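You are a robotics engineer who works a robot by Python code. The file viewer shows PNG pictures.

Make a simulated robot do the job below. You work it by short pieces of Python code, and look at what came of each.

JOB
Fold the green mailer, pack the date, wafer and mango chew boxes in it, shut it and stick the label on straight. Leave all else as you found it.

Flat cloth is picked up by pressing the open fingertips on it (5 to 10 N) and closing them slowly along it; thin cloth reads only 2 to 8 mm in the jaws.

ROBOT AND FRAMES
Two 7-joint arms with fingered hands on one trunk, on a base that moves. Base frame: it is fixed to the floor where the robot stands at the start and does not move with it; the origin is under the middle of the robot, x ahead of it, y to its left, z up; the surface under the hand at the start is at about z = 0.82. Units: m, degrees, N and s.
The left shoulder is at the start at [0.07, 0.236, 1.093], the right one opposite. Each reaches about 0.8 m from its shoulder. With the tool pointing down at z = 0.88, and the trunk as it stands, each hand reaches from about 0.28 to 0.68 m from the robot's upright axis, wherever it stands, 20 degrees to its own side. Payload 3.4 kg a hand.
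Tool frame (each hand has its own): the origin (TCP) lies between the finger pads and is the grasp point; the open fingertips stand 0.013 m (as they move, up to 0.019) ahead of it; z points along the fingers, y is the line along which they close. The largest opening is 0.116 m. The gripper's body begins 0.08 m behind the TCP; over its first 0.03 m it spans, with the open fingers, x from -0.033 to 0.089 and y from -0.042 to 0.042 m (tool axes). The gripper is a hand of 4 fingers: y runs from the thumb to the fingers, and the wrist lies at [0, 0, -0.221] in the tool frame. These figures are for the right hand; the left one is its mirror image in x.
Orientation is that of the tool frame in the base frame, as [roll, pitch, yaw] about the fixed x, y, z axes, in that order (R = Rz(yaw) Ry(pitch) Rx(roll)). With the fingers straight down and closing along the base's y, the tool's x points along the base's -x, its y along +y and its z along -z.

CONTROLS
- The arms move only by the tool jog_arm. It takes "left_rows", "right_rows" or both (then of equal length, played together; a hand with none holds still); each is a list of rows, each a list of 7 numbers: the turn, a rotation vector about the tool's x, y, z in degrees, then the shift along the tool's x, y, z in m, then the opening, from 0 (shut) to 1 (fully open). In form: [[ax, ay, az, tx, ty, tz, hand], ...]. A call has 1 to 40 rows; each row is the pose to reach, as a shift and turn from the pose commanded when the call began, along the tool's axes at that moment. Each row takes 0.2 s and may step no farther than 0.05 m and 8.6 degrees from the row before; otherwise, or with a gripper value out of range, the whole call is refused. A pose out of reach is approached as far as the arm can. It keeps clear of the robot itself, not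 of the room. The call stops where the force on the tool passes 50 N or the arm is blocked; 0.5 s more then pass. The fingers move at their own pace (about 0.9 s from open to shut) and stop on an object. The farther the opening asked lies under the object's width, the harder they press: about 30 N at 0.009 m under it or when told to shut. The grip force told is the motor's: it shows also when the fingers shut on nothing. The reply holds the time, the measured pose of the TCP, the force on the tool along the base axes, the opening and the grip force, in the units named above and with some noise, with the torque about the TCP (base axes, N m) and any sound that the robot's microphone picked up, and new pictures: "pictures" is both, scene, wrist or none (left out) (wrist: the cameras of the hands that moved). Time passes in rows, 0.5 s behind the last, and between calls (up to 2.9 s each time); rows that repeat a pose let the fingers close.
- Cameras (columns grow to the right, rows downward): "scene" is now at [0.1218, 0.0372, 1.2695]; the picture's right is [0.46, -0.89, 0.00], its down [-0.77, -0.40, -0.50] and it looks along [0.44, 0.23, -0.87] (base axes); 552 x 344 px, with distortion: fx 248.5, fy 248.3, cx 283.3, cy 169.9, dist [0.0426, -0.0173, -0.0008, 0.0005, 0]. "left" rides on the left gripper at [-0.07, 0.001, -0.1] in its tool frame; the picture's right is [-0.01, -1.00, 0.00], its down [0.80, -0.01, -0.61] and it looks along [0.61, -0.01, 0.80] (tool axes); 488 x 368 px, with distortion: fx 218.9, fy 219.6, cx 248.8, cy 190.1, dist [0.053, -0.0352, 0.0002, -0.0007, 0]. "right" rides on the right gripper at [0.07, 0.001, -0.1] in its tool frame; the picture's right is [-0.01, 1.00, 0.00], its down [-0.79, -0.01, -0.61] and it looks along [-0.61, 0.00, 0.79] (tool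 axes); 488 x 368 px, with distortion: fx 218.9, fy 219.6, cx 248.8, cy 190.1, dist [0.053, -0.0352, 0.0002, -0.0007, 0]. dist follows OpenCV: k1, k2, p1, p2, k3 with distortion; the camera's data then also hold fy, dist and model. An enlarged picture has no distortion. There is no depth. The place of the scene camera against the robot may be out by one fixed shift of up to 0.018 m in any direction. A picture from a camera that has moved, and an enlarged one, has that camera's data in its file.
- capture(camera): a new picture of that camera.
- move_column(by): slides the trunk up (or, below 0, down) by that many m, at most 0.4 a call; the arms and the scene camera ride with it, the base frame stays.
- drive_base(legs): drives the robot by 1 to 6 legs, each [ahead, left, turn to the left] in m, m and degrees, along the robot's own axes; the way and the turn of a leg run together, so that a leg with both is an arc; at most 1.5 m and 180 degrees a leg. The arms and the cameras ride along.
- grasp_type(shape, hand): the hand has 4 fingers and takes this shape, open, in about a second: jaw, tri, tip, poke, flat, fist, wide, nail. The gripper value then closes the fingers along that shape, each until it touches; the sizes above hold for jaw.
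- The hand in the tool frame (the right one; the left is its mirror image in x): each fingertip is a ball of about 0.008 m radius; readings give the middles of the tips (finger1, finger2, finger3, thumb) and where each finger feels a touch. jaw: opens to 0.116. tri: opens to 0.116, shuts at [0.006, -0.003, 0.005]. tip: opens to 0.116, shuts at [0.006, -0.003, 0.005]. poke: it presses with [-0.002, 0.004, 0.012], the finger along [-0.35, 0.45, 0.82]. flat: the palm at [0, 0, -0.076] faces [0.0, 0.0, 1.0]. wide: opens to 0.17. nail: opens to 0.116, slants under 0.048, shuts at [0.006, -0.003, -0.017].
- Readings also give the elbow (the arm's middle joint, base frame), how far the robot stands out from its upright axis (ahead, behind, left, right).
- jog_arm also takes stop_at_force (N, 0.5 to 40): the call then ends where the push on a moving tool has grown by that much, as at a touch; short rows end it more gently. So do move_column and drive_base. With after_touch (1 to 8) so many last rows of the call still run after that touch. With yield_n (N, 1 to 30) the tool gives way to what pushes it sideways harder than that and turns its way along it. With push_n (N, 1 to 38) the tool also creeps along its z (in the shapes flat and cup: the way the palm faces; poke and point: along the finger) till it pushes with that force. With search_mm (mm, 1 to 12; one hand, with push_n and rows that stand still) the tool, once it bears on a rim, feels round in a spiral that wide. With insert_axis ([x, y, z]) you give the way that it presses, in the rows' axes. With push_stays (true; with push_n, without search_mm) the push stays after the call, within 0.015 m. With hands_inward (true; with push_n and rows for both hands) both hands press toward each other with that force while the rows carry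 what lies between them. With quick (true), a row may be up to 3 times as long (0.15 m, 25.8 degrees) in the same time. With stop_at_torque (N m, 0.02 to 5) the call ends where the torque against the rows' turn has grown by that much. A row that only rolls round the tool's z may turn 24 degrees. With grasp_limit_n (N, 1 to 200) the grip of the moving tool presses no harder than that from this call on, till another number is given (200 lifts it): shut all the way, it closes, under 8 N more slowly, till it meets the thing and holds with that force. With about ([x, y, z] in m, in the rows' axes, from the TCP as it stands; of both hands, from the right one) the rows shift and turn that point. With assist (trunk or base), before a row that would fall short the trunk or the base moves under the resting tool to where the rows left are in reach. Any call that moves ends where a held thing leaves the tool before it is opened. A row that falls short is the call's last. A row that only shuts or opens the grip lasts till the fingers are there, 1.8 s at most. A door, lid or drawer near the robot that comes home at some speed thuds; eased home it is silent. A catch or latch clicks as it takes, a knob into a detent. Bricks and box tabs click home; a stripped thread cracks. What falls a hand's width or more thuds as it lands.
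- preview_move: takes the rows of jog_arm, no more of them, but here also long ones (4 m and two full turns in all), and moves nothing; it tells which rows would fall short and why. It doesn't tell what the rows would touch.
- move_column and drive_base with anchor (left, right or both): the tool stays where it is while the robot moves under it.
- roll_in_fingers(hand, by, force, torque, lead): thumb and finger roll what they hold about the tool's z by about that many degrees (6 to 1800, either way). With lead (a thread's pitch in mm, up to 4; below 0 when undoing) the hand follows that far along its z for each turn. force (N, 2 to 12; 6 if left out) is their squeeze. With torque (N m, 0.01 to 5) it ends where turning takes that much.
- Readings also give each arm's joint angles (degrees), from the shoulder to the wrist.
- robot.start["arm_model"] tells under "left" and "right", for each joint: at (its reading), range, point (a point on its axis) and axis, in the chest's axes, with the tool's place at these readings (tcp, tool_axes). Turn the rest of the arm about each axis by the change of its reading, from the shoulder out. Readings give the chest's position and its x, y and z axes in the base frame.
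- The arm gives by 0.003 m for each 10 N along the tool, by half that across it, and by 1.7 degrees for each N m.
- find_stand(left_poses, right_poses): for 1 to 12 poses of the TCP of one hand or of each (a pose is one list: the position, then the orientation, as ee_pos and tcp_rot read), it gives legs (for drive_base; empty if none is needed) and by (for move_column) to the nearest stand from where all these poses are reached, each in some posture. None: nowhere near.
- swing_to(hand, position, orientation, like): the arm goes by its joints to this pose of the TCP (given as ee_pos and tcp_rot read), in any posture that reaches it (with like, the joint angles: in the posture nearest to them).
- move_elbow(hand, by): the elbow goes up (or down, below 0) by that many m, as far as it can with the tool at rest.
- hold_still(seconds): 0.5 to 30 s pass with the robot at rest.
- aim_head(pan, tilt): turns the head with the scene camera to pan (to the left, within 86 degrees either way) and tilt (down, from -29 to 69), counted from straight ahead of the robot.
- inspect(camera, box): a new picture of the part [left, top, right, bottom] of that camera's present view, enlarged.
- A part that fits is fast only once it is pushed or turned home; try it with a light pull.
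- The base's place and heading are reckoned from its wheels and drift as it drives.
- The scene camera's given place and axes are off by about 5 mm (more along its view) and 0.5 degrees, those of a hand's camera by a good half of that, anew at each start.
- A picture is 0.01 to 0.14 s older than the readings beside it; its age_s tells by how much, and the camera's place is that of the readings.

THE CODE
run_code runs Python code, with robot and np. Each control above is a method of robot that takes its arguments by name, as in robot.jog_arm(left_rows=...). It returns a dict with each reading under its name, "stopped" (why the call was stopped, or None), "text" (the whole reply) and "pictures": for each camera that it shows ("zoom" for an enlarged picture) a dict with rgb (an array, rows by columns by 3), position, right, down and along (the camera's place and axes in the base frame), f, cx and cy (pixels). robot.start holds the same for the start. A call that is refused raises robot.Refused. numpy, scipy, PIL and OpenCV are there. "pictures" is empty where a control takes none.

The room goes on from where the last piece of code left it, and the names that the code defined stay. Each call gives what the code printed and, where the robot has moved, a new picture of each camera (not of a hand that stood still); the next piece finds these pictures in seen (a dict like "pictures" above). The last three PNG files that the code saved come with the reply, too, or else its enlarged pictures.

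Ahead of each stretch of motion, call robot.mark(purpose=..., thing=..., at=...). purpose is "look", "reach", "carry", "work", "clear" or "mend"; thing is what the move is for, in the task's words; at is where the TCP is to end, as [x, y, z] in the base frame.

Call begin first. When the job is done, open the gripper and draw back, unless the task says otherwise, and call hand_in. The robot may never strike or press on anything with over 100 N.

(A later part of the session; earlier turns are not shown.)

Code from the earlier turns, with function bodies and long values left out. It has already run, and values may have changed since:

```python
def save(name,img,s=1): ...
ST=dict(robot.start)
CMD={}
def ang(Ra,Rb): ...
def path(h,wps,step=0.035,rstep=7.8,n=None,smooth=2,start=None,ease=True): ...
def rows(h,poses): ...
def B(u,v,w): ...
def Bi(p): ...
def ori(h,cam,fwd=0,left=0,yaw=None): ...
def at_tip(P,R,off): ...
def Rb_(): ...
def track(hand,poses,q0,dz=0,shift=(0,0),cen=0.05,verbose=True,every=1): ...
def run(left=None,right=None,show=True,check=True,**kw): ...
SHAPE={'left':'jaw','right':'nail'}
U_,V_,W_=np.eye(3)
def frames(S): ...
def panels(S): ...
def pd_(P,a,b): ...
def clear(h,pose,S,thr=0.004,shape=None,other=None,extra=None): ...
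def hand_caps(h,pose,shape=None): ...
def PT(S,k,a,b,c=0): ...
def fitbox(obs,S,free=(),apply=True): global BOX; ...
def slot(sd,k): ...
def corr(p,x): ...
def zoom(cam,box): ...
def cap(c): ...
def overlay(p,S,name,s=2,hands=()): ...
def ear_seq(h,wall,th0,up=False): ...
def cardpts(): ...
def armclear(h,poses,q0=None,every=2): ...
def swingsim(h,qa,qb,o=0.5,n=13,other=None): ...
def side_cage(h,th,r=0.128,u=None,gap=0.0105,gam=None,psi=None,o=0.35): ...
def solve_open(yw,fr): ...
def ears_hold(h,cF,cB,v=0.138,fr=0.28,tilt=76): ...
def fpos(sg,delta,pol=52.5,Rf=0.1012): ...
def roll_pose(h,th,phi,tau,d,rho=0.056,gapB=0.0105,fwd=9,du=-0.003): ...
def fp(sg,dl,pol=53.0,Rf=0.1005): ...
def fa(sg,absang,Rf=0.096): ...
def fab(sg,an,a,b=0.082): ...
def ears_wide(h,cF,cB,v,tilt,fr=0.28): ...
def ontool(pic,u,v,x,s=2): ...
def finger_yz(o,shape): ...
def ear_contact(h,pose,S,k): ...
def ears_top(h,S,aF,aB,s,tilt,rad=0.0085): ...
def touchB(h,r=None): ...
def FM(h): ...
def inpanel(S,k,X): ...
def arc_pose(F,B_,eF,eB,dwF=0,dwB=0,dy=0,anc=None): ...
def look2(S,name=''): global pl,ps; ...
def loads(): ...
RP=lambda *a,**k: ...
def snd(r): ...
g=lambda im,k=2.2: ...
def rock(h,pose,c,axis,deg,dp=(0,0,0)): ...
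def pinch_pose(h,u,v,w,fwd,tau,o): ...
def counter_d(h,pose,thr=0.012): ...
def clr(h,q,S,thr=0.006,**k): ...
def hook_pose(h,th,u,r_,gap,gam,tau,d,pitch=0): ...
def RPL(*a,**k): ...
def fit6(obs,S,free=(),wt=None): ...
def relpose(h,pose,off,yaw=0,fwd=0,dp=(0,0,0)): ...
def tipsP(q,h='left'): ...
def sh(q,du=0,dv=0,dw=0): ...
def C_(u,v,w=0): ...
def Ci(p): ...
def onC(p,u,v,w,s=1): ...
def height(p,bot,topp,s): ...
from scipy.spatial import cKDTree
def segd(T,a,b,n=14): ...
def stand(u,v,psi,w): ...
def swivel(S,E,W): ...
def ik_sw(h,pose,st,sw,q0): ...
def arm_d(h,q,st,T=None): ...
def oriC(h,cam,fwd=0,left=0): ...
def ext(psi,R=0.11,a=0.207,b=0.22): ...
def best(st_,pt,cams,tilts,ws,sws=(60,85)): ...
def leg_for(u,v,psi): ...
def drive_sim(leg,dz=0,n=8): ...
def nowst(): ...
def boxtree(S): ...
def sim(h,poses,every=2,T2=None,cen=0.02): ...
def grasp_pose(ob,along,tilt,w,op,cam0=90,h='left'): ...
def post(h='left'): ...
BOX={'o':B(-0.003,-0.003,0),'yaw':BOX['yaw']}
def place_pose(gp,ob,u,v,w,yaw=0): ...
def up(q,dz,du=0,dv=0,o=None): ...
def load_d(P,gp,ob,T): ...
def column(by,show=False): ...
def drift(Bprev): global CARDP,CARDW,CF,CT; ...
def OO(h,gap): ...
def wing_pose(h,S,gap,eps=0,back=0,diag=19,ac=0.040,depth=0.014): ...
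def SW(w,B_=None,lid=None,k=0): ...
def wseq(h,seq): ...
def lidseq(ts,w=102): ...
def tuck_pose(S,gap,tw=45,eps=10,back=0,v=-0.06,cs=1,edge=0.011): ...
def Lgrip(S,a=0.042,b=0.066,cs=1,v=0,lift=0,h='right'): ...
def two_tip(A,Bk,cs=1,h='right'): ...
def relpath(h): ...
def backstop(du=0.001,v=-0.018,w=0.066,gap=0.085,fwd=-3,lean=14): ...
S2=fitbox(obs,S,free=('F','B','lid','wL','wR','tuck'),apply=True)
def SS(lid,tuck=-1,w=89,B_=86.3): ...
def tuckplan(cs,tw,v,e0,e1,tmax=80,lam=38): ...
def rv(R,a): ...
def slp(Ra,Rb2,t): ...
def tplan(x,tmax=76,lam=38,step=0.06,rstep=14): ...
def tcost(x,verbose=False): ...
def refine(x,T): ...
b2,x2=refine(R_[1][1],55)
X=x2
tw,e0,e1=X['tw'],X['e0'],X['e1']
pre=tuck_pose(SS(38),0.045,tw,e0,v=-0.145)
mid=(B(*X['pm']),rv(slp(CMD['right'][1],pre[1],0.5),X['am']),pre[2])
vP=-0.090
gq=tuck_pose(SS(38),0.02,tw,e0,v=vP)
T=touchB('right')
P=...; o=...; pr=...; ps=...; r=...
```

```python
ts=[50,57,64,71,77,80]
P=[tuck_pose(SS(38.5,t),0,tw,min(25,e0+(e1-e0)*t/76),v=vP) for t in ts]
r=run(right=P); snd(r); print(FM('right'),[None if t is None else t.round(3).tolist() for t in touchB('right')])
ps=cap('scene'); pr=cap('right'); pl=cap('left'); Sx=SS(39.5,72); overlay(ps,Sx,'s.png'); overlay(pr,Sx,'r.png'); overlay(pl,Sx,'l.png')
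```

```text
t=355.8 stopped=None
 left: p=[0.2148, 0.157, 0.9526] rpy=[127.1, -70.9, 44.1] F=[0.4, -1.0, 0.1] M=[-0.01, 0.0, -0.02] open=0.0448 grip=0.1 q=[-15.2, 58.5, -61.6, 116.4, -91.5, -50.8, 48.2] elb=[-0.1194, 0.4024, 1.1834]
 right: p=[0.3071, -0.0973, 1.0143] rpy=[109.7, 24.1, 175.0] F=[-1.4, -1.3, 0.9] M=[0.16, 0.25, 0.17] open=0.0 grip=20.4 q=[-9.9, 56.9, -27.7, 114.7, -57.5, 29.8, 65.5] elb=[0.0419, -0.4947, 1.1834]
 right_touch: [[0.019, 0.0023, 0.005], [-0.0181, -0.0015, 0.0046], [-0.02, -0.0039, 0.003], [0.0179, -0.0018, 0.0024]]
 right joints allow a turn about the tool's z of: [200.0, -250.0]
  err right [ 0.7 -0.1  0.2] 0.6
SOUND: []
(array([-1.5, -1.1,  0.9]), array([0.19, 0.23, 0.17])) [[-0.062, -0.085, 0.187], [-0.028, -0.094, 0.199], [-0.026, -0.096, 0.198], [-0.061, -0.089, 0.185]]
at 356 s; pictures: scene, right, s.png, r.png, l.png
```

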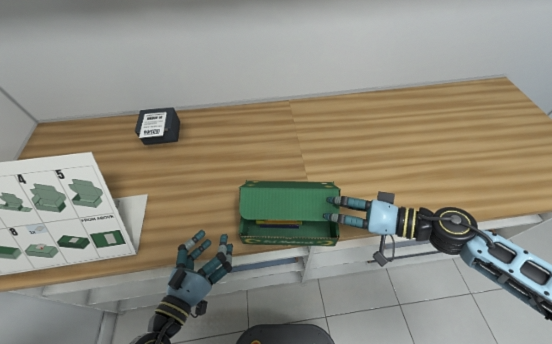

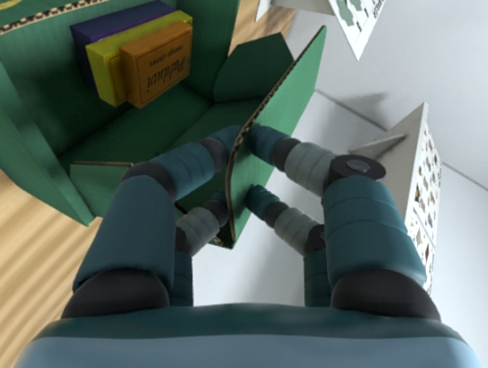

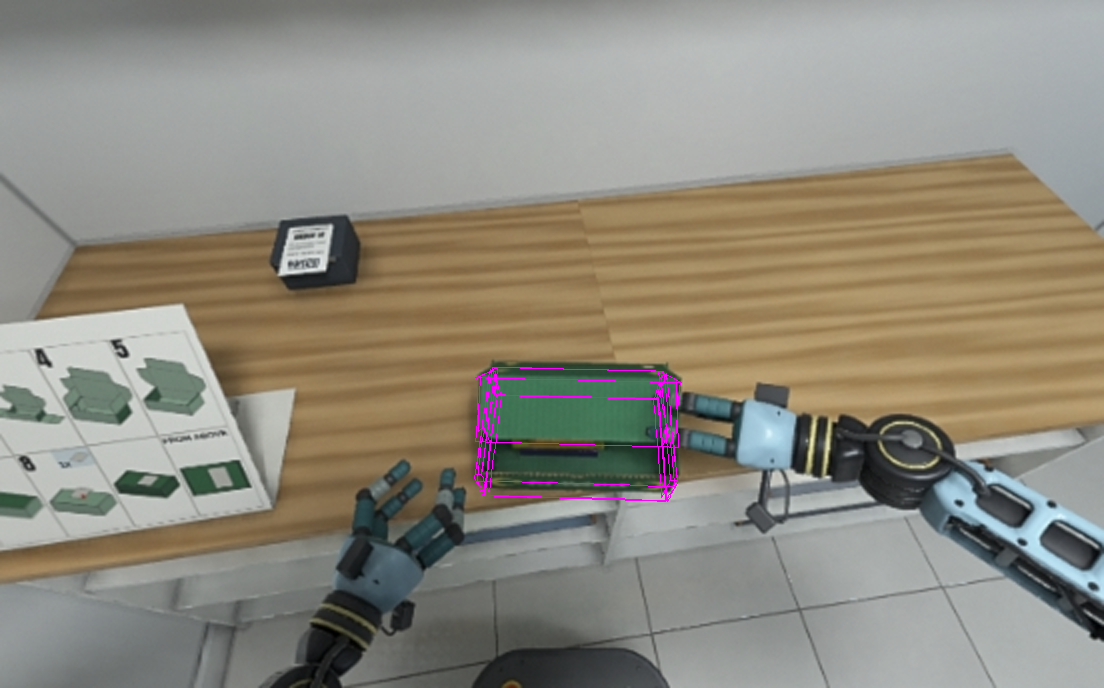

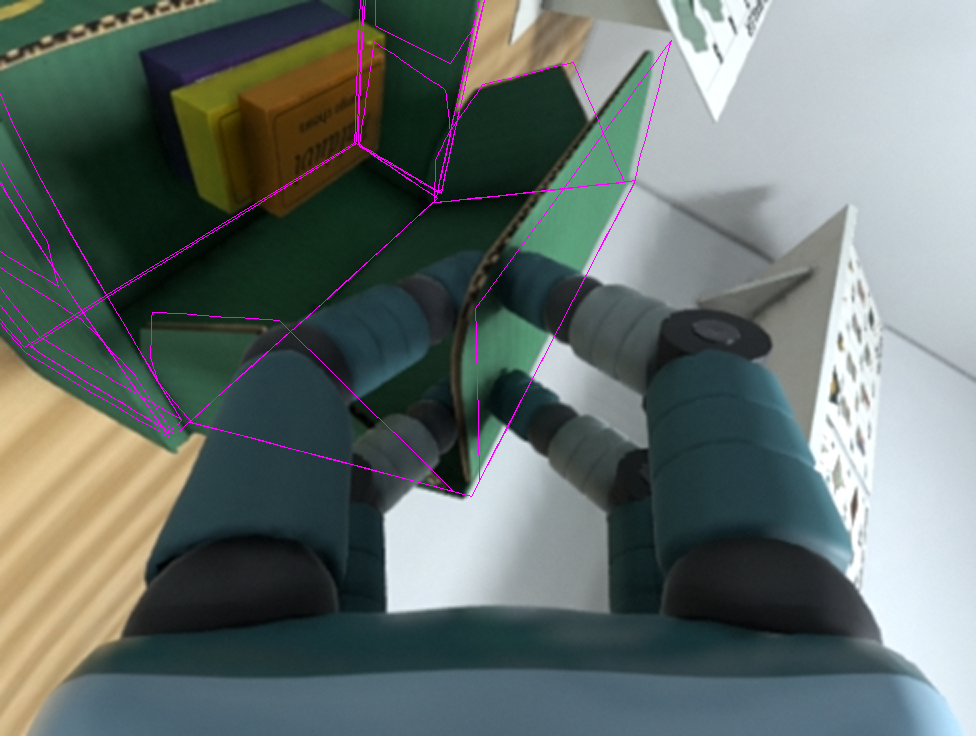

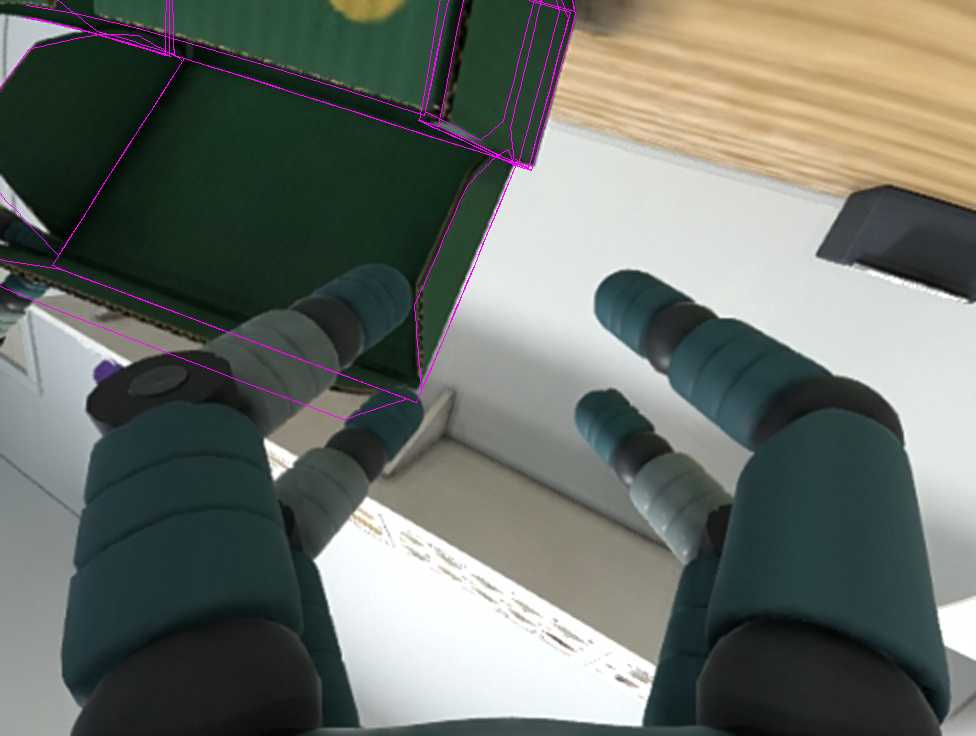

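```python
zs=zoom('scene',[225,165,355,260]); save('zs.png',g(zs['rgb']),2)
zl=zoom('left',[200,0,330,110]); save('zl.png',g(zl['rgb']),2)
zr=zoom('right',[0,100,160,250]); save('zr.png',g(zr['rgb']),2)
```

```text
at 356 s; pictures: zs.png, zl.png, zr.png
```

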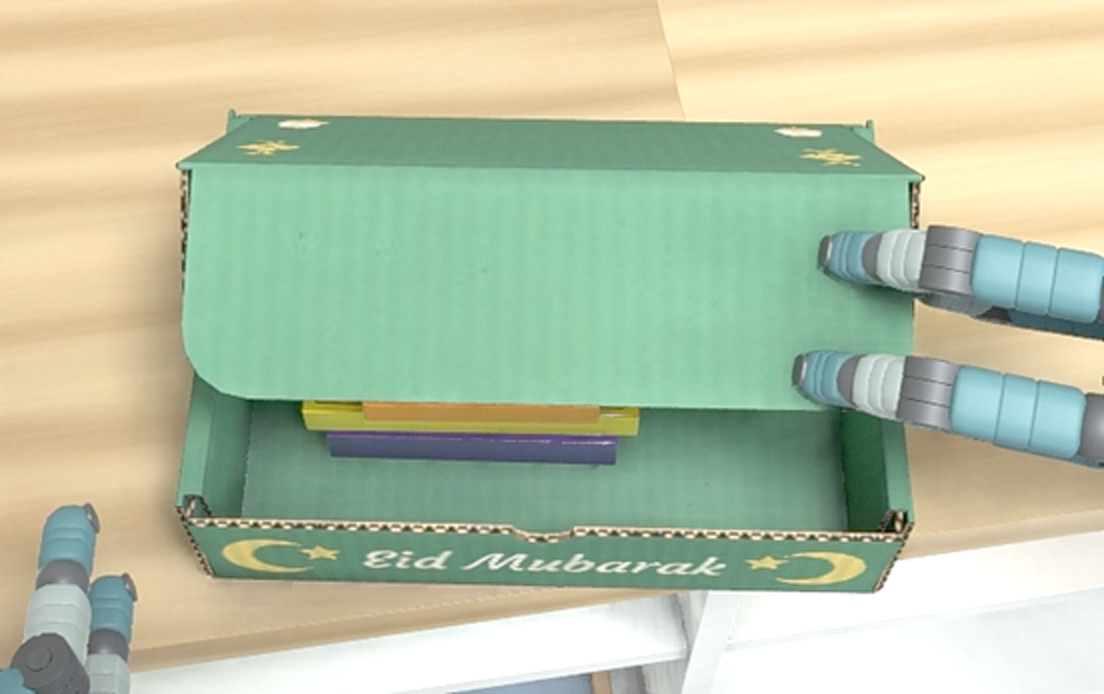

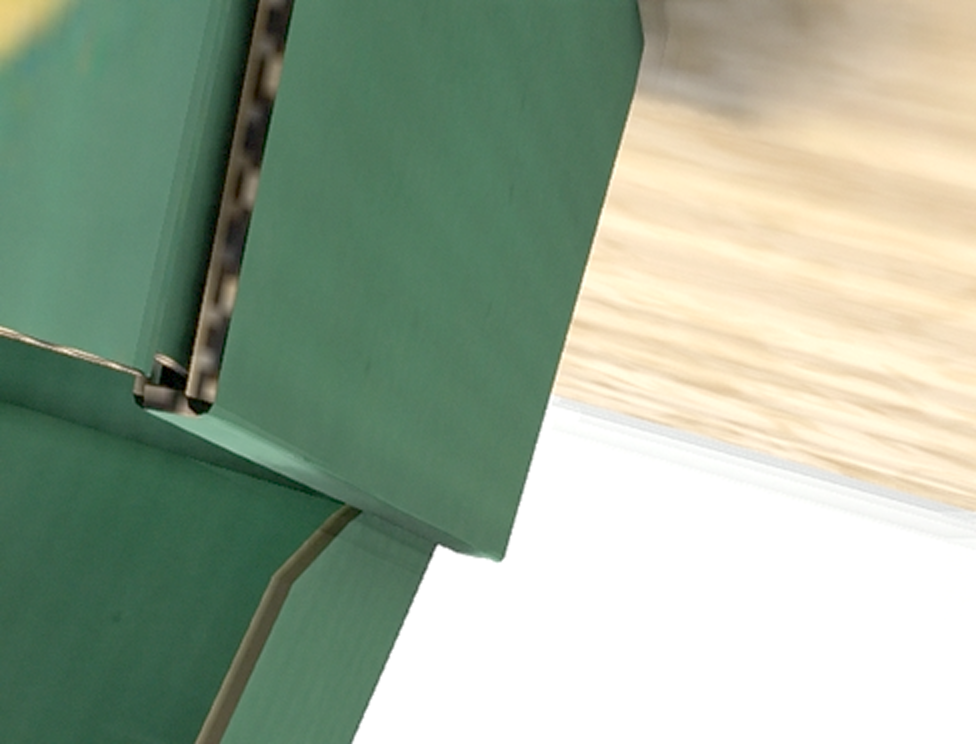

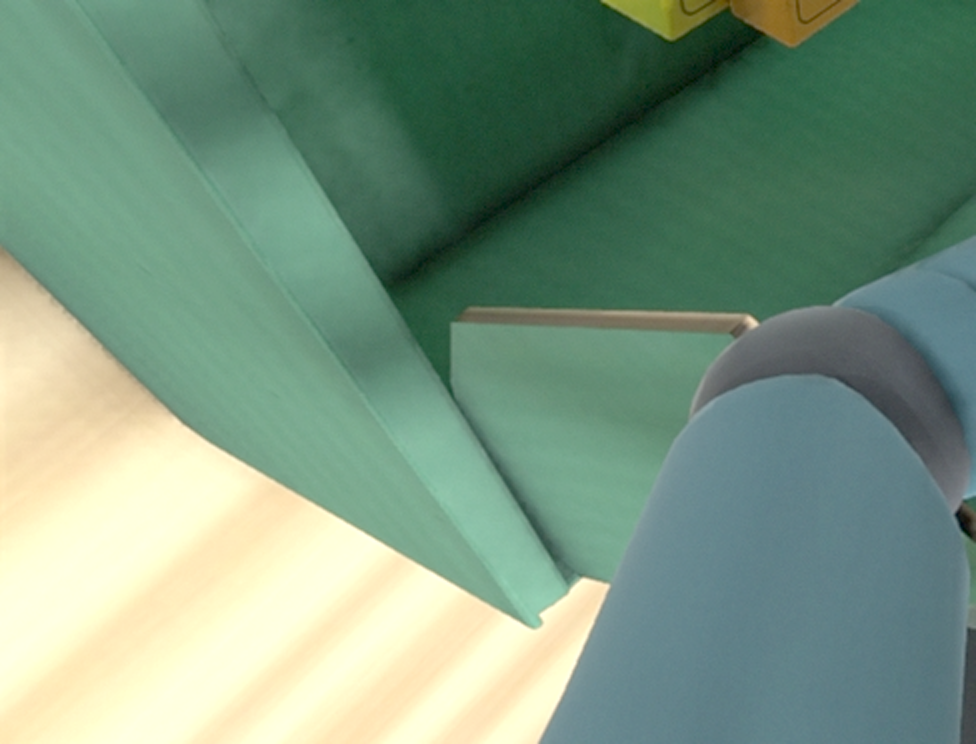

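```python
obs=[(zs,('F',0.0,0.128,-0.0015),212,574,2),(zs,('F',0.0,-0.128,-0.0015),878,590,2),
     (zs,('F',0.075,0.128,0),186,519,2),(zs,('F',0.075,-0.128,0),912,536,2),
     (zs,('oL',0.077,0.082,0),232,112,2),(zs,('oR',0.077,0.082,0),870,122,2),
     (zs,('lid',0.161,0.119,0),178,166,2),(zs,('lid',0.161,-0.119,0),924,178,2),(zs,('tuck',0.073,0,0),547,405,2),
     (zl,('oL',0.077,0.082,0),501,559,2),(zl,('oL',0.077,-0.082,0),200,402,2),
     (zr,('oR',0.077,0.082,0),537,627,2)]
Bold=dict(BOX); held=CMD['right']
S3=fitbox(obs,SS(40,75),free=('F','lid','tuck'),apply=True)
overlay(zs,S3,'zs.png'); overlay(pr,S3,'r.png')
```

```text
shift [ 0.0142 -0.0025  0.5572] {'F': np.float64(84.5), 'lid': np.float64(43.0), 'tuck': np.float64(74.4)} res [ 1.5 -0.3 -4.8 -2.4 -0.5  1.3 -4.1 -1.  -1.7  0.9 -2.1  0.5  1.5  0.5 -1.1 -0.1  0.4 -0.4 -3.1  5.2 -4.6 10.5 -3.3 -1.8]
{'o': array([0.3567, 0.0001, 0.82  ]), 'yaw': 6.959344928743068}
at 356 s; pictures: zs.png, r.png
```

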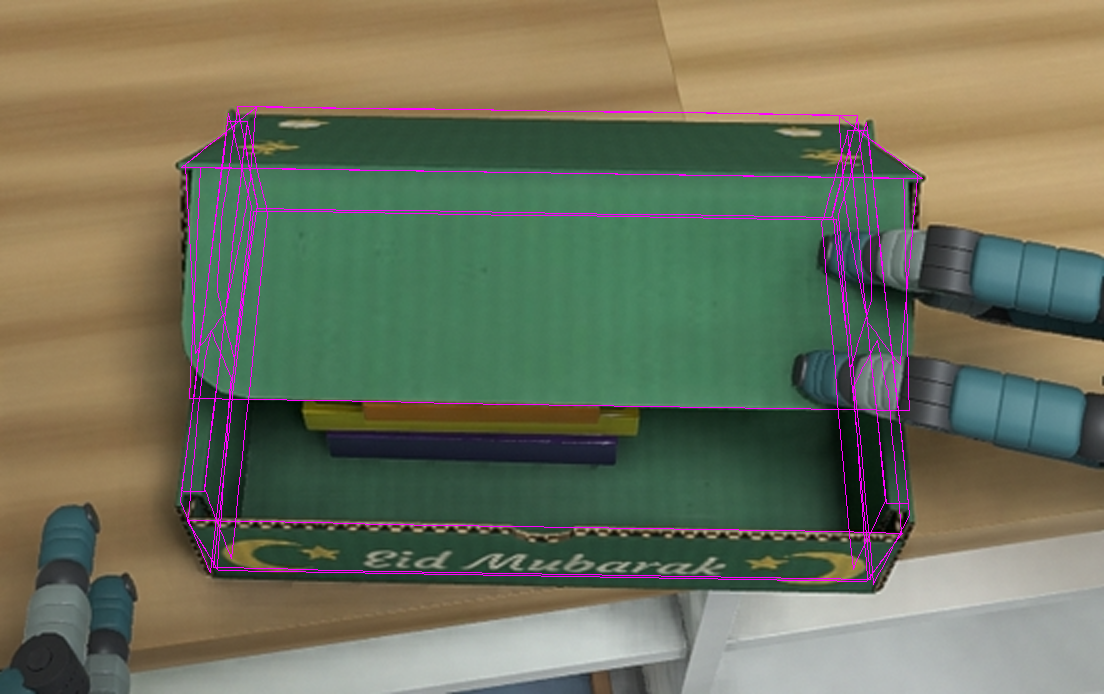

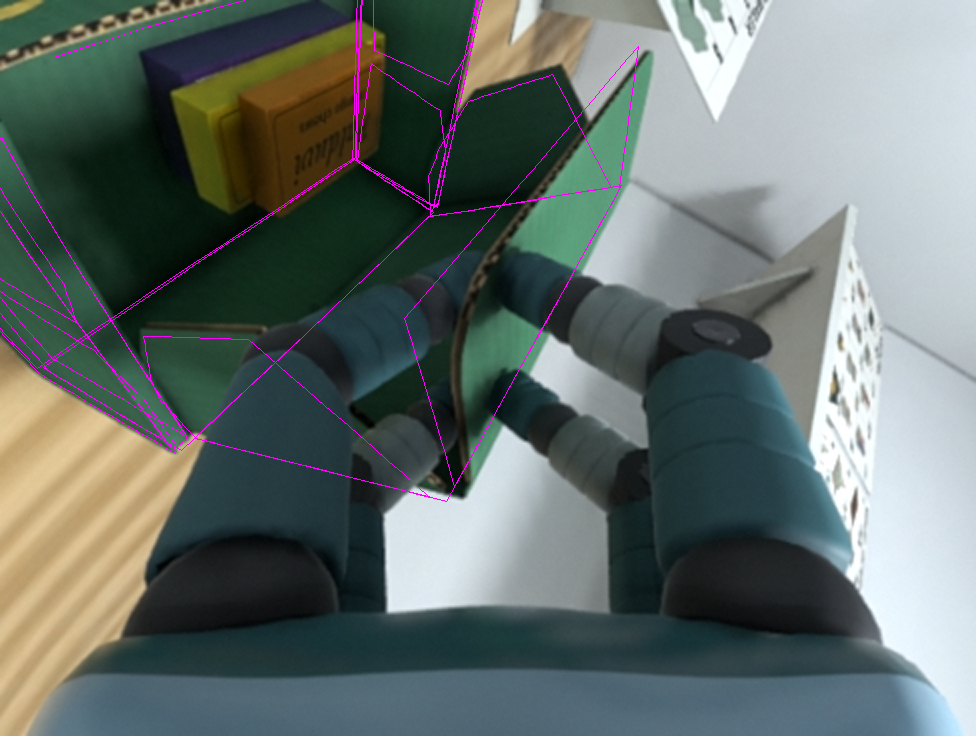

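```python
obs2=obs+[(zs,('lid',0.0,0.119,-0.001),241,115,2),(zs,('lid',0.0,-0.119,-0.001),857,125,2),(pr,('tuck',0.0,-0.113),466,495,2),(pr,('tuck',0.067,0.107),649,55,2),(pr,('wL',0.069,0.130),569,65,2),(pr,('wL',0.069,0.066),478,88,2),(zr,('wR',0.069,0.066),459,316,2),(zr,('wR',0.069,0.130),746,324,2),(zl,('wL',0.069,0.066),280,580,2)]
S3=fitbox(obs2,SS(40,72,B_=89),free=('F','B','lid','tuck','wL','wR'),apply=True)
overlay(zs,S3,'zs.png'); overlay(pr,S3,'r.png'); overlay(zl,S3,'zl.png')
o,d,e,n,_=frames(S3)['tuck']; print([(round((t-o)@d,4),round((t-o)@n,4)) for t in touchB('right')])
```

```text
shift [ 0.0002 -0.0001  0.021 ] {'F': np.float64(84.4), 'B': np.float64(92.1), 'lid': np.float64(35.2), 'tuck': np.float64(74.0), 'wL': np.float64(88.2), 'wR': np.float64(90.2)} res [ 1.7 -0.4 -4.7 -2.7 -0.3  1.3 -3.9 -1.  -1.6  0.8 -2.1  0.3  0.2  2.   0.7  1.4  0.7  2.1 -3.2  5.2 -5.  10.4 -3.3 -1.4  6.8  2.3 -8.7  1.4 -0.1 -3.3 -0.1
  2.8 -2.5  1.1 -3.6  2.4 -1.6 -2.2  2.7  3.1  1.3 -1.5]
{'o': array([0.3568, 0.    , 0.82  ]), 'yaw': 6.980328576346961}
[(np.float64(0.0612), np.float64(-0.0022)), (np.float64(0.025), np.float64(-0.0011)), (np.float64(0.0235), np.float64(0.0004)), (np.float64(0.0607), np.float64(0.0004))]
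at 356 s; pictures: zs.png, r.png, zl.png
```

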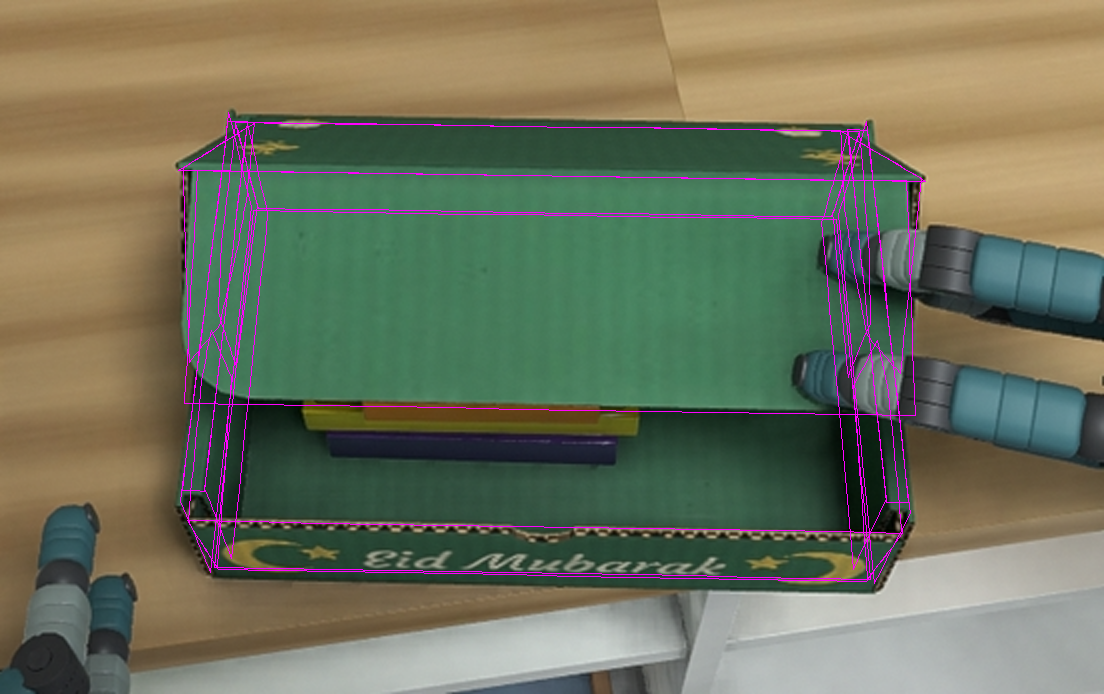

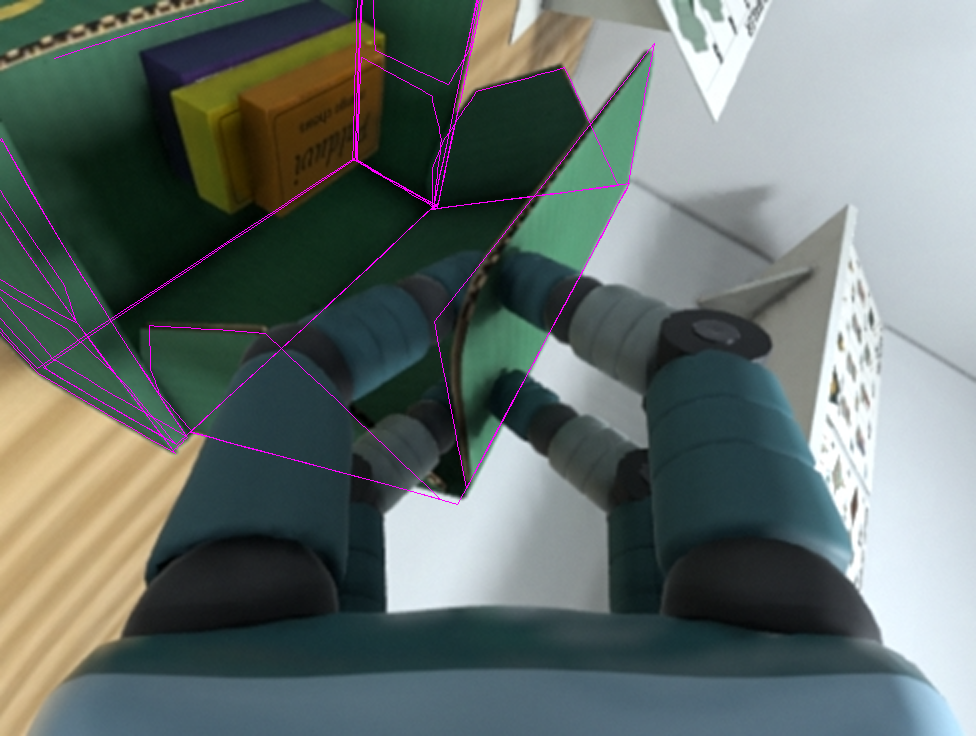

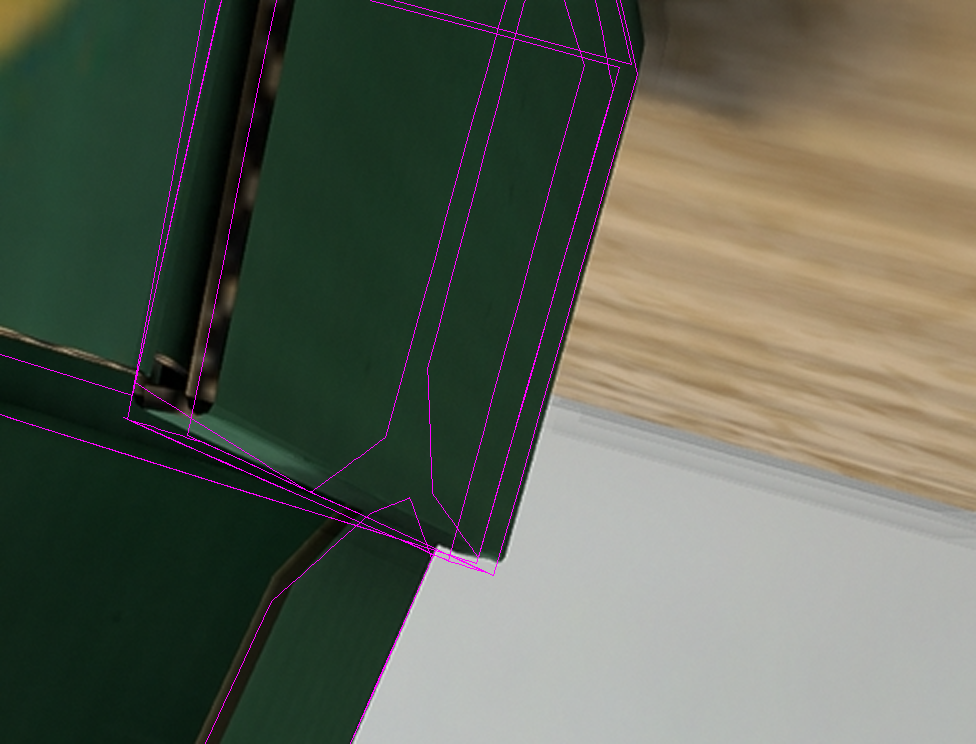

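```python
def SS(lam,tuck,w=89.5,B_=90.5): return dict(S3,B=B_,lid=lam+90-B_,tuck=tuck,wL=w,wR=w,F=86)
def backstop(du=0.0015,v=0.0,w=0.066,gap=0.085,fwd=-1.5,lean=18):
    R=ori('left',180,fwd=fwd,left=-lean); yv=(Rb_().T@R)[1,1]
    return (at_tip(B(0.0806+0.0015+0.008+du,v,w),R,[-0.019,-np.sign(yv)*(gap/2+0.008),0.005]),R,OO('left',gap))
Srest=SS(36,38)
for v,lean in ((0.0,18),(0.005,18),(0.005,22)):
    bs=backstop(v=v,lean=lean); print(v,lean,Bi(bs[0]).round(3),clear('left',bs,Srest,0.004))
    PL=path('left',[(B(-0.05,0.225,0.15),ori('left',180,fwd=55,left=-14),None),(B(0.095,0.205,0.12),ori('left',180,fwd=12,left=-lean),bs[2]),sh(bs,du=0.022,dw=0.02,dv=0.055),sh(bs,du=0.008)],step=0.04)
    print(len(PL),robot.preview_move(left_rows=rows('left',PL+[bs]))['text'].split('\n')[0])
    o=track('left',PL+[bs],ST['left_joint angles'],verbose=False,cen=0.02); print(o[-2][0].round(),o[-1][0].round())
    pts=np.vstack(list(panels(Srest).values())); Tb=cKDTree(np.array([B(*p) for p in pts[::3]])) if 'cKDTree' in globals() else None
    print('arm-lid',[round(1000*(pd_(pts,Bi(y[3][3]),Bi(y[3][5]))-0.05)) for y in o])
for q in PL: print(Bi(q[0]).round(3),clear('left',q,Srest,0.015))
sim('left',PL,3)
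```

```text
0.0 18 [0.111 0.049 0.055] cam/lid:-8.9 thprox/B:-0.3 thprox/lid:-0.3 thprox/wL:0.7 thdist/B:0.8 f1dist/B:1.1 f1dist/lid:1.1
15 left hand would fall short: row 13, 14, 15 (row 13: the arm is stretched; short by 0.005 m and 0.0 degrees; another posture of the arm reaches the last pose; with assist the robot looks for a place from which the rows are in reach)
[ 60.  -8. -66.  11.  77. -62. -80.] [ 60.  -8. -67.  11.  77. -63. -80.]
arm-lid [225, 202, 182, 164, 145, 134, 130, 136, 143, 147, 131, 114, 94, 72, 63, 61]
0.005 18 [0.111 0.054 0.055] cam/lid:-8.9 thprox/B:-0.2 thprox/lid:0.1 thprox/oL:0.3 thdist/B:0.9 thprox/eBL:0.9 thprox/wL:1.0
14 left hand would fall short: row 13, 14 (row 13: the arm is stretched; short by 0.041 m and 0.0 degrees; another posture of the arm reaches the last pose; with assist the robot looks for a place from which the rows are in reach)
[ 60.  -7. -66.  11.  77. -63. -81.] [ 60.  -7. -66.  11.  77. -63. -81.]
arm-lid [224, 199, 178, 159, 141, 131, 131, 140, 150, 137, 120, 99, 75, 64, 62]
0.005 22 [0.111 0.054 0.051] cam/lid:-12.2 thprox/B:-0.6 thprox/lid:-0.3 thprox/oL:-0.3 thprox/eBL:-0.1 thprox/wL:0.8 thdist/B:0.9
15 left hand would fall short: row 13, 14, 15 (row 13: the arm is stretched; short by 0.005 m and 0.0 degrees; another posture of the arm reaches the last pose; with assist the robot looks for a place from which the rows are in reach)
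[ 59.  -6. -66.  11.  82. -62. -85.] [ 59.  -6. -66.  11.  82. -62. -85.]
arm-lid [225, 202, 182, 164, 147, 138, 135, 143, 150, 156, 138, 120, 95, 71, 60, 58]
[-0.11   0.182  0.134] 
[-0.089  0.197  0.14 ] 
[-0.067  0.213  0.145] 
[-0.045  0.224  0.149] 
[-0.021  0.221  0.144] 
[0.003 0.218 0.139] 
[0.027 0.214 0.134] 
[0.052 0.211 0.129] 
[0.076 0.208 0.124] 
[0.098 0.199 0.117] 
[0.11  0.167 0.101] 
[0.122 0.135 0.085] 
[0.131 0.104 0.069] 
[0.123 0.069 0.057] cam/lid:0.8 cam/wL:2.1 thprox/oL:11.3 thdist/oL:12.0 thdist/B:12.9 thdist/eBL:13.3 thtip/B:13.5
[0.119 0.054 0.051] cam/lid:-5.8 thprox/oL:6.9 thprox/B:7.4 cam/wL:7.5 thprox/lid:7.6 thprox/eBL:7.7 thprox/wL:8.7
0 [-0.045  0.188  0.134] [-14, 60, -60, 119, -84, -49, 45] e 0 sw 77 card [380, 277, 267, 192] 
3 [0.027 0.218 0.149] [0, 69, -54, 129, -25, -45, 12] e 0 sw 82 card [360, 246, 236, 146] 
6 [0.096 0.194 0.134] [30, 62, -62, 112, 39, -42, -30] e 0 sw 80 card [299, 172, 162, 155] 
9 [0.162 0.166 0.117] [49, 40, -65, 75, 77, -59, -65] e 0 sw 73 card [226, 119, 124, 124] 
12 [0.178 0.066 0.069] [62, -1, -65, 11, 83, -66, -89] e 4 sw 150 card [274, 216, 225, 225] 
14 [0.156 0.019 0.051] [59, -6, -66, 11, 82, -62, -85] e 6 sw 148 card [292, 253, 267, 268]
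at 356 s; pictures: scene
```

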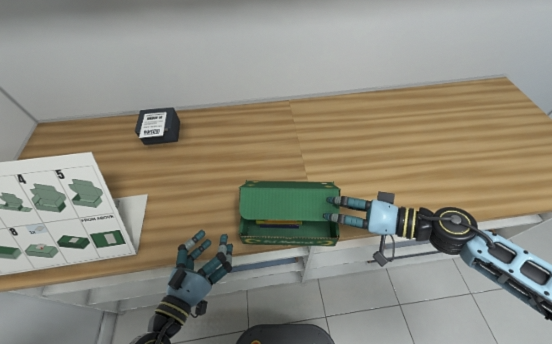

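```python
o=track('left',[CMD['left']],ST['left_joint angles'],verbose=False,cen=0.0); Pj=o[0][3]; shL=Bi(Pj[1]); print('shoulder',shL.round(3),'L',np.linalg.norm(Pj[3]-Pj[1]),np.linalg.norm(Pj[5]-Pj[3]))
def bstop(cam,lean,fwd,gap,v=0.018,w=0.062,lam=36):
    R=ori('left',cam,fwd=fwd,left=-lean); o_=OO('left',gap)
    q=(B(0.2,0.05,0.06),R,o_); caps=hand_caps('left',q)
    tips=[(a+b)/2 for n,a,b,r in caps if n.endswith('tip')]; t=min(tips,key=lambda t:t[0]+0.1*t[1])
    q=sh(q,du=0.0905-t[0],dv=v-t[1],dw=w-t[2])
    P=panels(SS(lam,38))
    for it in range(3):
        caps=hand_caps('left',q); dB=min(pd_(P['B'],a,b)-r-0.0015 for n,a,b,r in caps if n[2:] in ('tip','dist'))
        q=sh(q,du=0.001-dB)
    caps=hand_caps('left',q); oth=np.vstack([P[k][::2] for k in ('lid','wL','oL','sL')])
    dl=min((pd_(oth,a,b)-r-0.0015,n) for n,a,b,r in caps if n[2:] not in ('tip','dist'))
    wr=Bi(q[0]-0.221*R[:,2])
    return q,np.linalg.norm(wr-shL),dl
print('ref',np.linalg.norm(Bi(backstop()[0]-0.221*backstop()[1][:,2])-shL))
for cam in (180,150,125,90,45,0):
    for lean in (10,28):
        out=[]
        for fwd in (0,8,16):
            q,D,dl=bstop(cam,lean,fwd,0.01); dl2=bstop(cam,lean,fwd,0.01,lam=50)[2]
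            out.append(f"fwd{fwd}: D={D:.3f} {dl[1]} {dl[0]*1000:.0f}/{dl2[0]*1000:.0f}")
        print(cam,lean,' | '.join(out),'turn',round(ang(q[1],CMD['left'][1])))
```

```text
shoulder [-0.389  0.238  0.527] L 0.27501202324424473 0.30489267719042956
ref 0.5820828750872293
180 10 fwd0: D=0.581 cam -4/7 | fwd8: D=0.557 cam -19/5 | fwd16: D=0.536 stalk -11/-9 turn 61
180 28 fwd0: D=0.578 cam -13/-1 | fwd8: D=0.556 cam -15/-4 | fwd16: D=0.537 stalk -12/-16 turn 60
150 10 fwd0: D=0.592 f1prox 7/12 | fwd8: D=0.567 cam -5/8 | fwd16: D=0.545 cam -18/2 turn 65
150 28 fwd0: D=0.585 cam -5/11 | fwd8: D=0.560 cam -18/-2 | fwd16: D=0.538 stalk -13/-15 turn 57
125 10 fwd0: D=0.597 f1prox 2/8 | fwd8: D=0.573 f1prox -1/4 | fwd16: D=0.552 f1prox -4/0 turn 76
125 28 fwd0: D=0.588 f1prox 3/8 | fwd8: D=0.563 f1prox -1/4 | fwd16: D=0.542 cam -12/1 turn 65
90 10 fwd0: D=0.590 f1prox -1/2 | fwd8: D=0.568 f1prox -3/-1 | fwd16: D=0.548 f1prox -6/-5 turn 100
90 28 fwd0: D=0.596 f1prox -3/-3 | fwd8: D=0.572 f1prox -5/-5 | fwd16: D=0.548 f1prox -10/-10 turn 87
45 10 fwd0: D=0.595 f2prox 2/5 | fwd8: D=0.571 f2prox -1/2 | fwd16: D=0.551 f2prox -4/-1 turn 136
45 28 fwd0: D=0.592 f2prox -2/0 | fwd8: D=0.570 f2prox -3/-2 | fwd16: D=0.550 f2prox -4/-4 turn 123
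0 10 fwd0: D=0.581 f2prox 6/7 | fwd8: D=0.557 f2prox 4/5 | fwd16: D=0.536 darkbox -1/3 turn 175
0 28 fwd0: D=0.578 f2prox -1/-1 | fwd8: D=0.556 f2prox -2/-2 | fwd16: D=0.537 darkbox -6/-3 turn 162
at 356 s; pictures: none, as the robot has not moved
```

```python
print([(round(o,2),np.round(finger_yz(o,'jaw')[2],4).tolist()) for o in (0,0.2,0.4,0.6,0.8,1)])
print(ST['right_fingertips'],ST['left_fingertips'])
def tips_pose(A,ydir,L,h='right',cs=-1):
    """front tips' centre A (box frame), unit vector to the back tips, their distance L"""
    y=np.array(ydir,float); z=np.cross(V_,y); z=z if z[2]<0 else -z
    x=cs*V_*(1 if h=='right' else -1); R=Rb_()@np.array([x,np.cross(z,x),z]).T; o_=OO(h,L-0.016)
    return (at_tip(B(*(A+y*L/2)),R,[0,0,finger_yz(o_,SHAPE[h])[2][1]]),R,o_)
def Lg(lam,tau,a,lift,L=0.085,v=0.018,off=0.0,B_=90.5):
    F=frames(SS(lam,tau,B_=B_)); o,d,e,n,_=F['tuck']; o2,d2,e2,n2,_=F['lid']
    A=o+a*d-(0.0095+off)*n+v*V_; hA=-(A-o2)@n2; s=(0.0095+lift-hA)/L
    return tips_pose(A,-d2*np.sqrt(1-s*s)-n2*s,L)
KEY=[(36,38,0.054,0.040),(42,42,0.054,0.030),(48,49,0.053,0.020),(52,60,0.051,0.011),(54,74,0.049,0.006),(55,90,0.047,0.003),(57,106,0.045,0.001),(64,106,0.044,0.0),(71,106,0.044,0)]
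for k in KEY:
    q=Lg(*k); S=SS(k[0],k[1]); print(k,Bi(q[0]).round(3),(Rb_().T@q[1][:,2]).round(2),'edge',PT(S,'tuck',0.073,0).round(3),clear('right',q,S,0.006))
DZ=0.07
hov=Lg(36,38,0.054,0.05,off=0.016)
bs,D,dl=bstop(148,12,0,0.012); print(D,dl,clear('left',bs,Srest,0.008))
# right: unroll, let go, leave sideways, rise over the tuck
BOXn=dict(BOX); BOX=Bold
_SS=SS
def SSo(lid,t): return dict(S2,B=86.3,lid=lid,tuck=t)
rel=[tuck_pose(SSo(38.5,t),gp,tw,25,v=v_) for t,gp,v_ in ((76,0.012,vP),(69,0.03,vP-0.004),(62,0.045,vP-0.02),(58,0.055,vP-0.045))]
BOX=BOXn
for q in rel: print(clear('right',q,SS(37,42),0.004),'|',clear('right',q,SS(37,60),0.004))
H=sh(hov,dw=DZ)
m2=(B(-0.07,-0.125,0.265),rv(slp(rel[-1][1],H[1],0.42),X['a2']),0.55)
PR=rel+path('right',[m2,H],start=rel[-1],step=0.04,rstep=8.2)
print(len(PR),robot.preview_move(right_rows=rows('right',PR))['text'].split('\n')[0])
o=track('right',PR,ST['right_joint angles'],verbose=False,cen=0.02)
for q,y in list(zip(PR,o))[::2]: print(Bi(q[0]).round(3),y[0].round(),clear('right',q,SS(36,36),0.012))
HL=sh(bs,du=0.007,dw=DZ)
PL=path('left',[(B(-0.05,0.225,0.16),ori('left',172,fwd=52,left=-12),None),(B(0.10,0.20,0.15),ori('left',155,fwd=12,left=-12),OO('left',0.02)),sh(HL,du=0.004,dv=0.06),HL],step=0.04,n=len(PR))
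print(robot.preview_move(left_rows=rows('left',PL),right_rows=rows('right',PR))['text'].split('\n')[0])
o=track('left',PL,ST['left_joint angles'],verbose=False,cen=0.02); pts=np.vstack(list(panels(Srest).values()))
for q,y,qr in list(zip(PL,o,PR))[1::2]: print(Bi(q[0]).round(3),y[0].round(),round(1000*(pd_(pts,Bi(y[3][3]),Bi(y[3][5]))-0.05)),clear('left',q,Srest,0.015,other=hand_caps('right',qr)))
```

```text
[(0, [0.008, 0.005]), (0.2, [0.0196, 0.005]), (0.4, [0.0312, 0.005]), (0.6, [0.0428, 0.005]), (0.8, [0.0544, 0.005]), (1, [0.066, 0.005])]
[[0.0195, 0.0077, 0.0029], [-0.0188, 0.0033, 0.003], [-0.0193, -0.0092, 0.0046], [0.0188, -0.0067, 0.004]] [[-0.0191, 0.03, 0.0042], [0.0194, 0.03, 0.0043], [0.0197, -0.0299, 0.0041], [-0.0174, -0.0305, 0.0036]]
(36, 38, 0.054, 0.04) [-0.022  0.018  0.244] [ 0.14  0.   -0.99] edge [-0.084  0.     0.229] f1tip/tuck:0.2 f2tip/tuck:0.4
(42, 42, 0.054, 0.03) [-0.038  0.018  0.223] [ 0.1   0.   -0.99] edge [-0.1    0.     0.206] f1tip/tuck:0.2 f2tip/tuck:0.4
(48, 49, 0.053, 0.02) [-0.051  0.018  0.199] [ 0.11  0.   -0.99] edge [-0.112  0.     0.178] f1tip/tuck:0.1 f2tip/tuck:0.3
(52, 60, 0.051, 0.011) [-0.056  0.018  0.178] [ 0.12 -0.   -0.99] edge [-0.114  0.     0.151] f1tip/tuck:0.1 f2tip/tuck:0.3
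(54, 74, 0.049, 0.006) [-0.053  0.018  0.162] [ 0.15 -0.   -0.99] edge [-0.107  0.     0.129] f1tip/tuck:0.1 f2tip/tuck:0.3
(55, 90, 0.047, 0.003) [-0.045  0.018  0.15 ] [ 0.16  0.   -0.99] edge [-0.093  0.     0.112] f1tip/tuck:0.1 f2tip/tuck:0.3 f3tip/lid:3.1 thtip/lid:3.3
(57, 106, 0.045, 0.001) [-0.036  0.018  0.138] [ 0.15 -0.   -0.99] edge [-0.076  0.     0.097] f1tip/tuck:0.1 f2tip/tuck:0.3 f3tip/lid:1.2 thtip/lid:1.4
(64, 106, 0.044, 0.0) [-0.041  0.018  0.123] [ 0.24  0.   -0.97] edge [-0.077  0.     0.078] f1tip/tuck:0.0 f3tip/lid:0.0 f2tip/tuck:0.2 thtip/lid:0.2
(71, 106, 0.044, 0) [-0.046  0.018  0.108] [ 0.36 -0.   -0.93] edge [-0.076  0.     0.059] f1tip/F:0.0 f1tip/tuck:-0.0 f2tip/F:0.0 f3tip/lid:0.0 f2tip/tuck:0.2 thtip/lid:0.2
0.5908959017437827 (np.float64(0.007259251546900405), 'f1prox') f1dist/B:1.0 f1dist/lid:1.0 f1prox/lid:7.0 f1tip/B:7.5
f2tip/tuck:-7.9 f1dist/tuck:-6.6 f2dist/tuck:-1.2 | f1tip/tuck:-7.0 f2tip/tuck:1.1 f1dist/tuck:1.2
f1dist/tuck:-5.7 f1tip/tuck:-5.4 f2tip/tuck:2.2 | 
f1tip/tuck:0.9 | 
 | 
21 every row is in reach
[-0.063 -0.09   0.197] [ -7.  59. -31. 116. -59.  28.  72.] f2dist/tuck:-8.2 f2tip/tuck:-3.8 f1dist/tuck:2.1 f3dist/wR:5.3 f1prox/tuck:7.7 f2prox/tuck:11.8
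[-0.065 -0.11   0.208] [ -0.  66. -34. 116. -56.  33.  88.] f1tip/tuck:-8.6 f1dist/tuck:-0.7 f2tip/tuck:5.5 f3tip/wR:5.7 f3dist/wR:11.7
[-0.066 -0.134  0.215] [ -1.  69. -31. 114. -50.  40.  84.] f1tip/tuck:6.5
[-0.067 -0.131  0.234] [  4.  67. -31. 112. -52.  50.  74.] 
[-0.069 -0.127  0.252] [ 10.  64. -31. 110. -54.  59.  66.] 
[-0.067 -0.116  0.269] [ 19.  61. -34. 110. -61.  66.  63.] thtip/tuck:9.7
[-0.056 -0.088  0.281] [ 35.  55. -43. 113. -76.  73.  73.] 
[-0.046 -0.06   0.293] [ 51.  47. -54. 112. -86.  81.  80.] 
[-0.035 -0.031  0.306] [ 67.  37. -67. 109. -92.  87.  83.] 
[-0.025 -0.003  0.318] [ 83.  27. -81. 103. -92.  89.  84.] 
[-0.017  0.018  0.327] [ 95.  17. -92.  98. -90.  89.  82.] 
every row is in reach
[-0.102  0.188  0.139] [-14.  63. -59. 122. -76. -47.  38.] 215 
[-0.074  0.208  0.15 ] [ -7.  68. -56. 130. -46. -45.  17.] 186 
[-0.044  0.224  0.16 ] [  4.  70. -55. 132. -15. -48.  -3.] 162 
[-0.007  0.218  0.157] [ 19.  67. -57. 126.  15. -47. -27.] 141 
[0.031 0.212 0.155] [ 33.  60. -60. 115.  39. -53. -49.] 135 
[0.069 0.205 0.152] [ 44.  50. -62.  99.  56. -61. -66.] 147 
[0.102 0.191 0.149] [ 53.  38. -64.  80.  65. -70. -80.] 156 
[0.117 0.138 0.143] [ 58.  25. -67.  66.  67. -73. -84.] 141 
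[0.131 0.084 0.137] [ 63.   9. -69.  43.  71. -75. -94.] 131 
[0.129 0.03  0.137] [ 65.  -2. -71.  33.  71. -74. -93.] 125
at 356 s; pictures: scene
```

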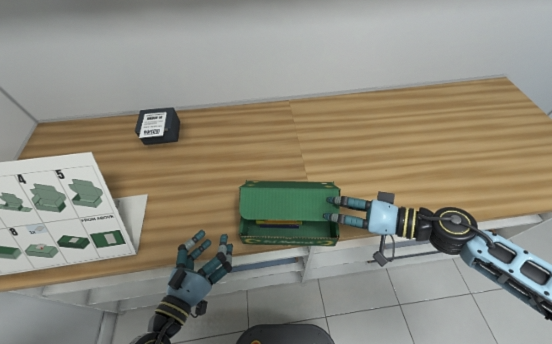

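```python
BOX=Bold
rel=[tuck_pose(SSo(38.5,t),gp,tw,ee,v=v_) for t,gp,v_,ee in ((74,0.008,vP,25),(66,0.022,vP,24),(58,0.04,vP-0.008,24),(52,0.055,vP-0.028,25),(50,0.06,vP-0.05,28))]
BOX=BOXn
for q in rel: print(clear('right',q,SS(37,38),0.004),'|',clear('right',q,SS(37,55),0.004))
m2=(B(-0.065,-0.135,0.275),rv(slp(rel[-1][1],H[1],0.42),X['a2']),0.55)
PR=rel+path('right',[m2,H],start=rel[-1],step=0.04,rstep=8.2)
PL=path('left',[(B(-0.05,0.225,0.16),ori('left',172,fwd=52,left=-12),None),(B(0.10,0.20,0.15),ori('left',155,fwd=12,left=-12),OO('left',0.02)),sh(HL,du=0.004,dv=0.06),HL],step=0.04,n=len(PR))
print(len(PR),robot.preview_move(left_rows=rows('left',PL),right_rows=rows('right',PR))['text'].split('\n')[0])
print([clear('right',q,SS(36,34),0.01) for q in PR[4:]])
oR=track('right',PR,ST['right_joint angles'],verbose=False,cen=0.02); oL=track('left',PL,ST['left_joint angles'],verbose=False,cen=0.02)
oL2=track('left',[bs],oL[-1][0],dz=-DZ,verbose=False,cen=0.02)[0]; print('left',oL2[0].round(),oL2[1])
fa=oL2[3][3]+(oL2[3][5]-oL2[3][3])*np.linspace(0,1,20)[:,None]; fa=np.array([Bi(p) for p in fa])
Q=[hov]+[Lg(*k) for k in KEY]; oR2=track('right',Q,oR[-1][0],dz=-DZ,verbose=False,cen=0.02)
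for q,y in zip(Q,oR2):
    print(y[0].round(),round(y[1]*1000),min((round(1000*(pd_(fa,a,b)-r-0.05)),n) for n,a,b,r in hand_caps('right',q)),clear('left',bs,SS(70,100),-1,other=hand_caps('right',q)))
```

```text
f2tip/tuck:-6.9 f1dist/tuck:-4.5 f2dist/tuck:-4.1 | f1tip/tuck:-5.2 f1dist/tuck:-3.9 f2tip/tuck:-2.4
f1dist/tuck:-9.8 f2tip/tuck:-1.9 f1tip/tuck:-0.5 | f1tip/tuck:1.8
f1tip/tuck:-1.2 | 
 | 
 | 
22 every row is in reach
['f1tip/tuck:9.5', '', '', '', '', '', '', '', '', '', '', '', '', '', '', '', '', '']
left [ 65.  -1. -72.  37.  71. -74. -90.] 1.646091711341821e-16
[ 97.  17. -94.  98. -88.  86.  82.] 0 (6, 'f3prox') 
[ 98.  17. -97. 102. -92.  83.  86.] 0 (10, 'f3prox') 
[ 97.  17. -99. 103. -91.  82.  88.] 0 (22, 'f3prox') 
[  95.   17. -101.  106.  -94.   80.   91.] 0 (31, 'darkbox') 
[  93.   17. -103.  107.  -98.   78.   93.] 0 (36, 'darkbox') 
[  91.   16. -105.  107. -102.   77.   95.] 0 (41, 'darkbox') 
[  90.   16. -105.  105. -104.   76.   94.] 0 (42, 'darkbox') 
[  87.   16. -105.  102. -105.   75.   91.] 0 (33, 'j6') 
[  86.   15. -108.  105. -113.   75.   98.] 0 (41, 'j6') 
[  85.   14. -111.  109. -124.   75.  106.] 0 (55, 'j6')
at 356 s; pictures: scene
```

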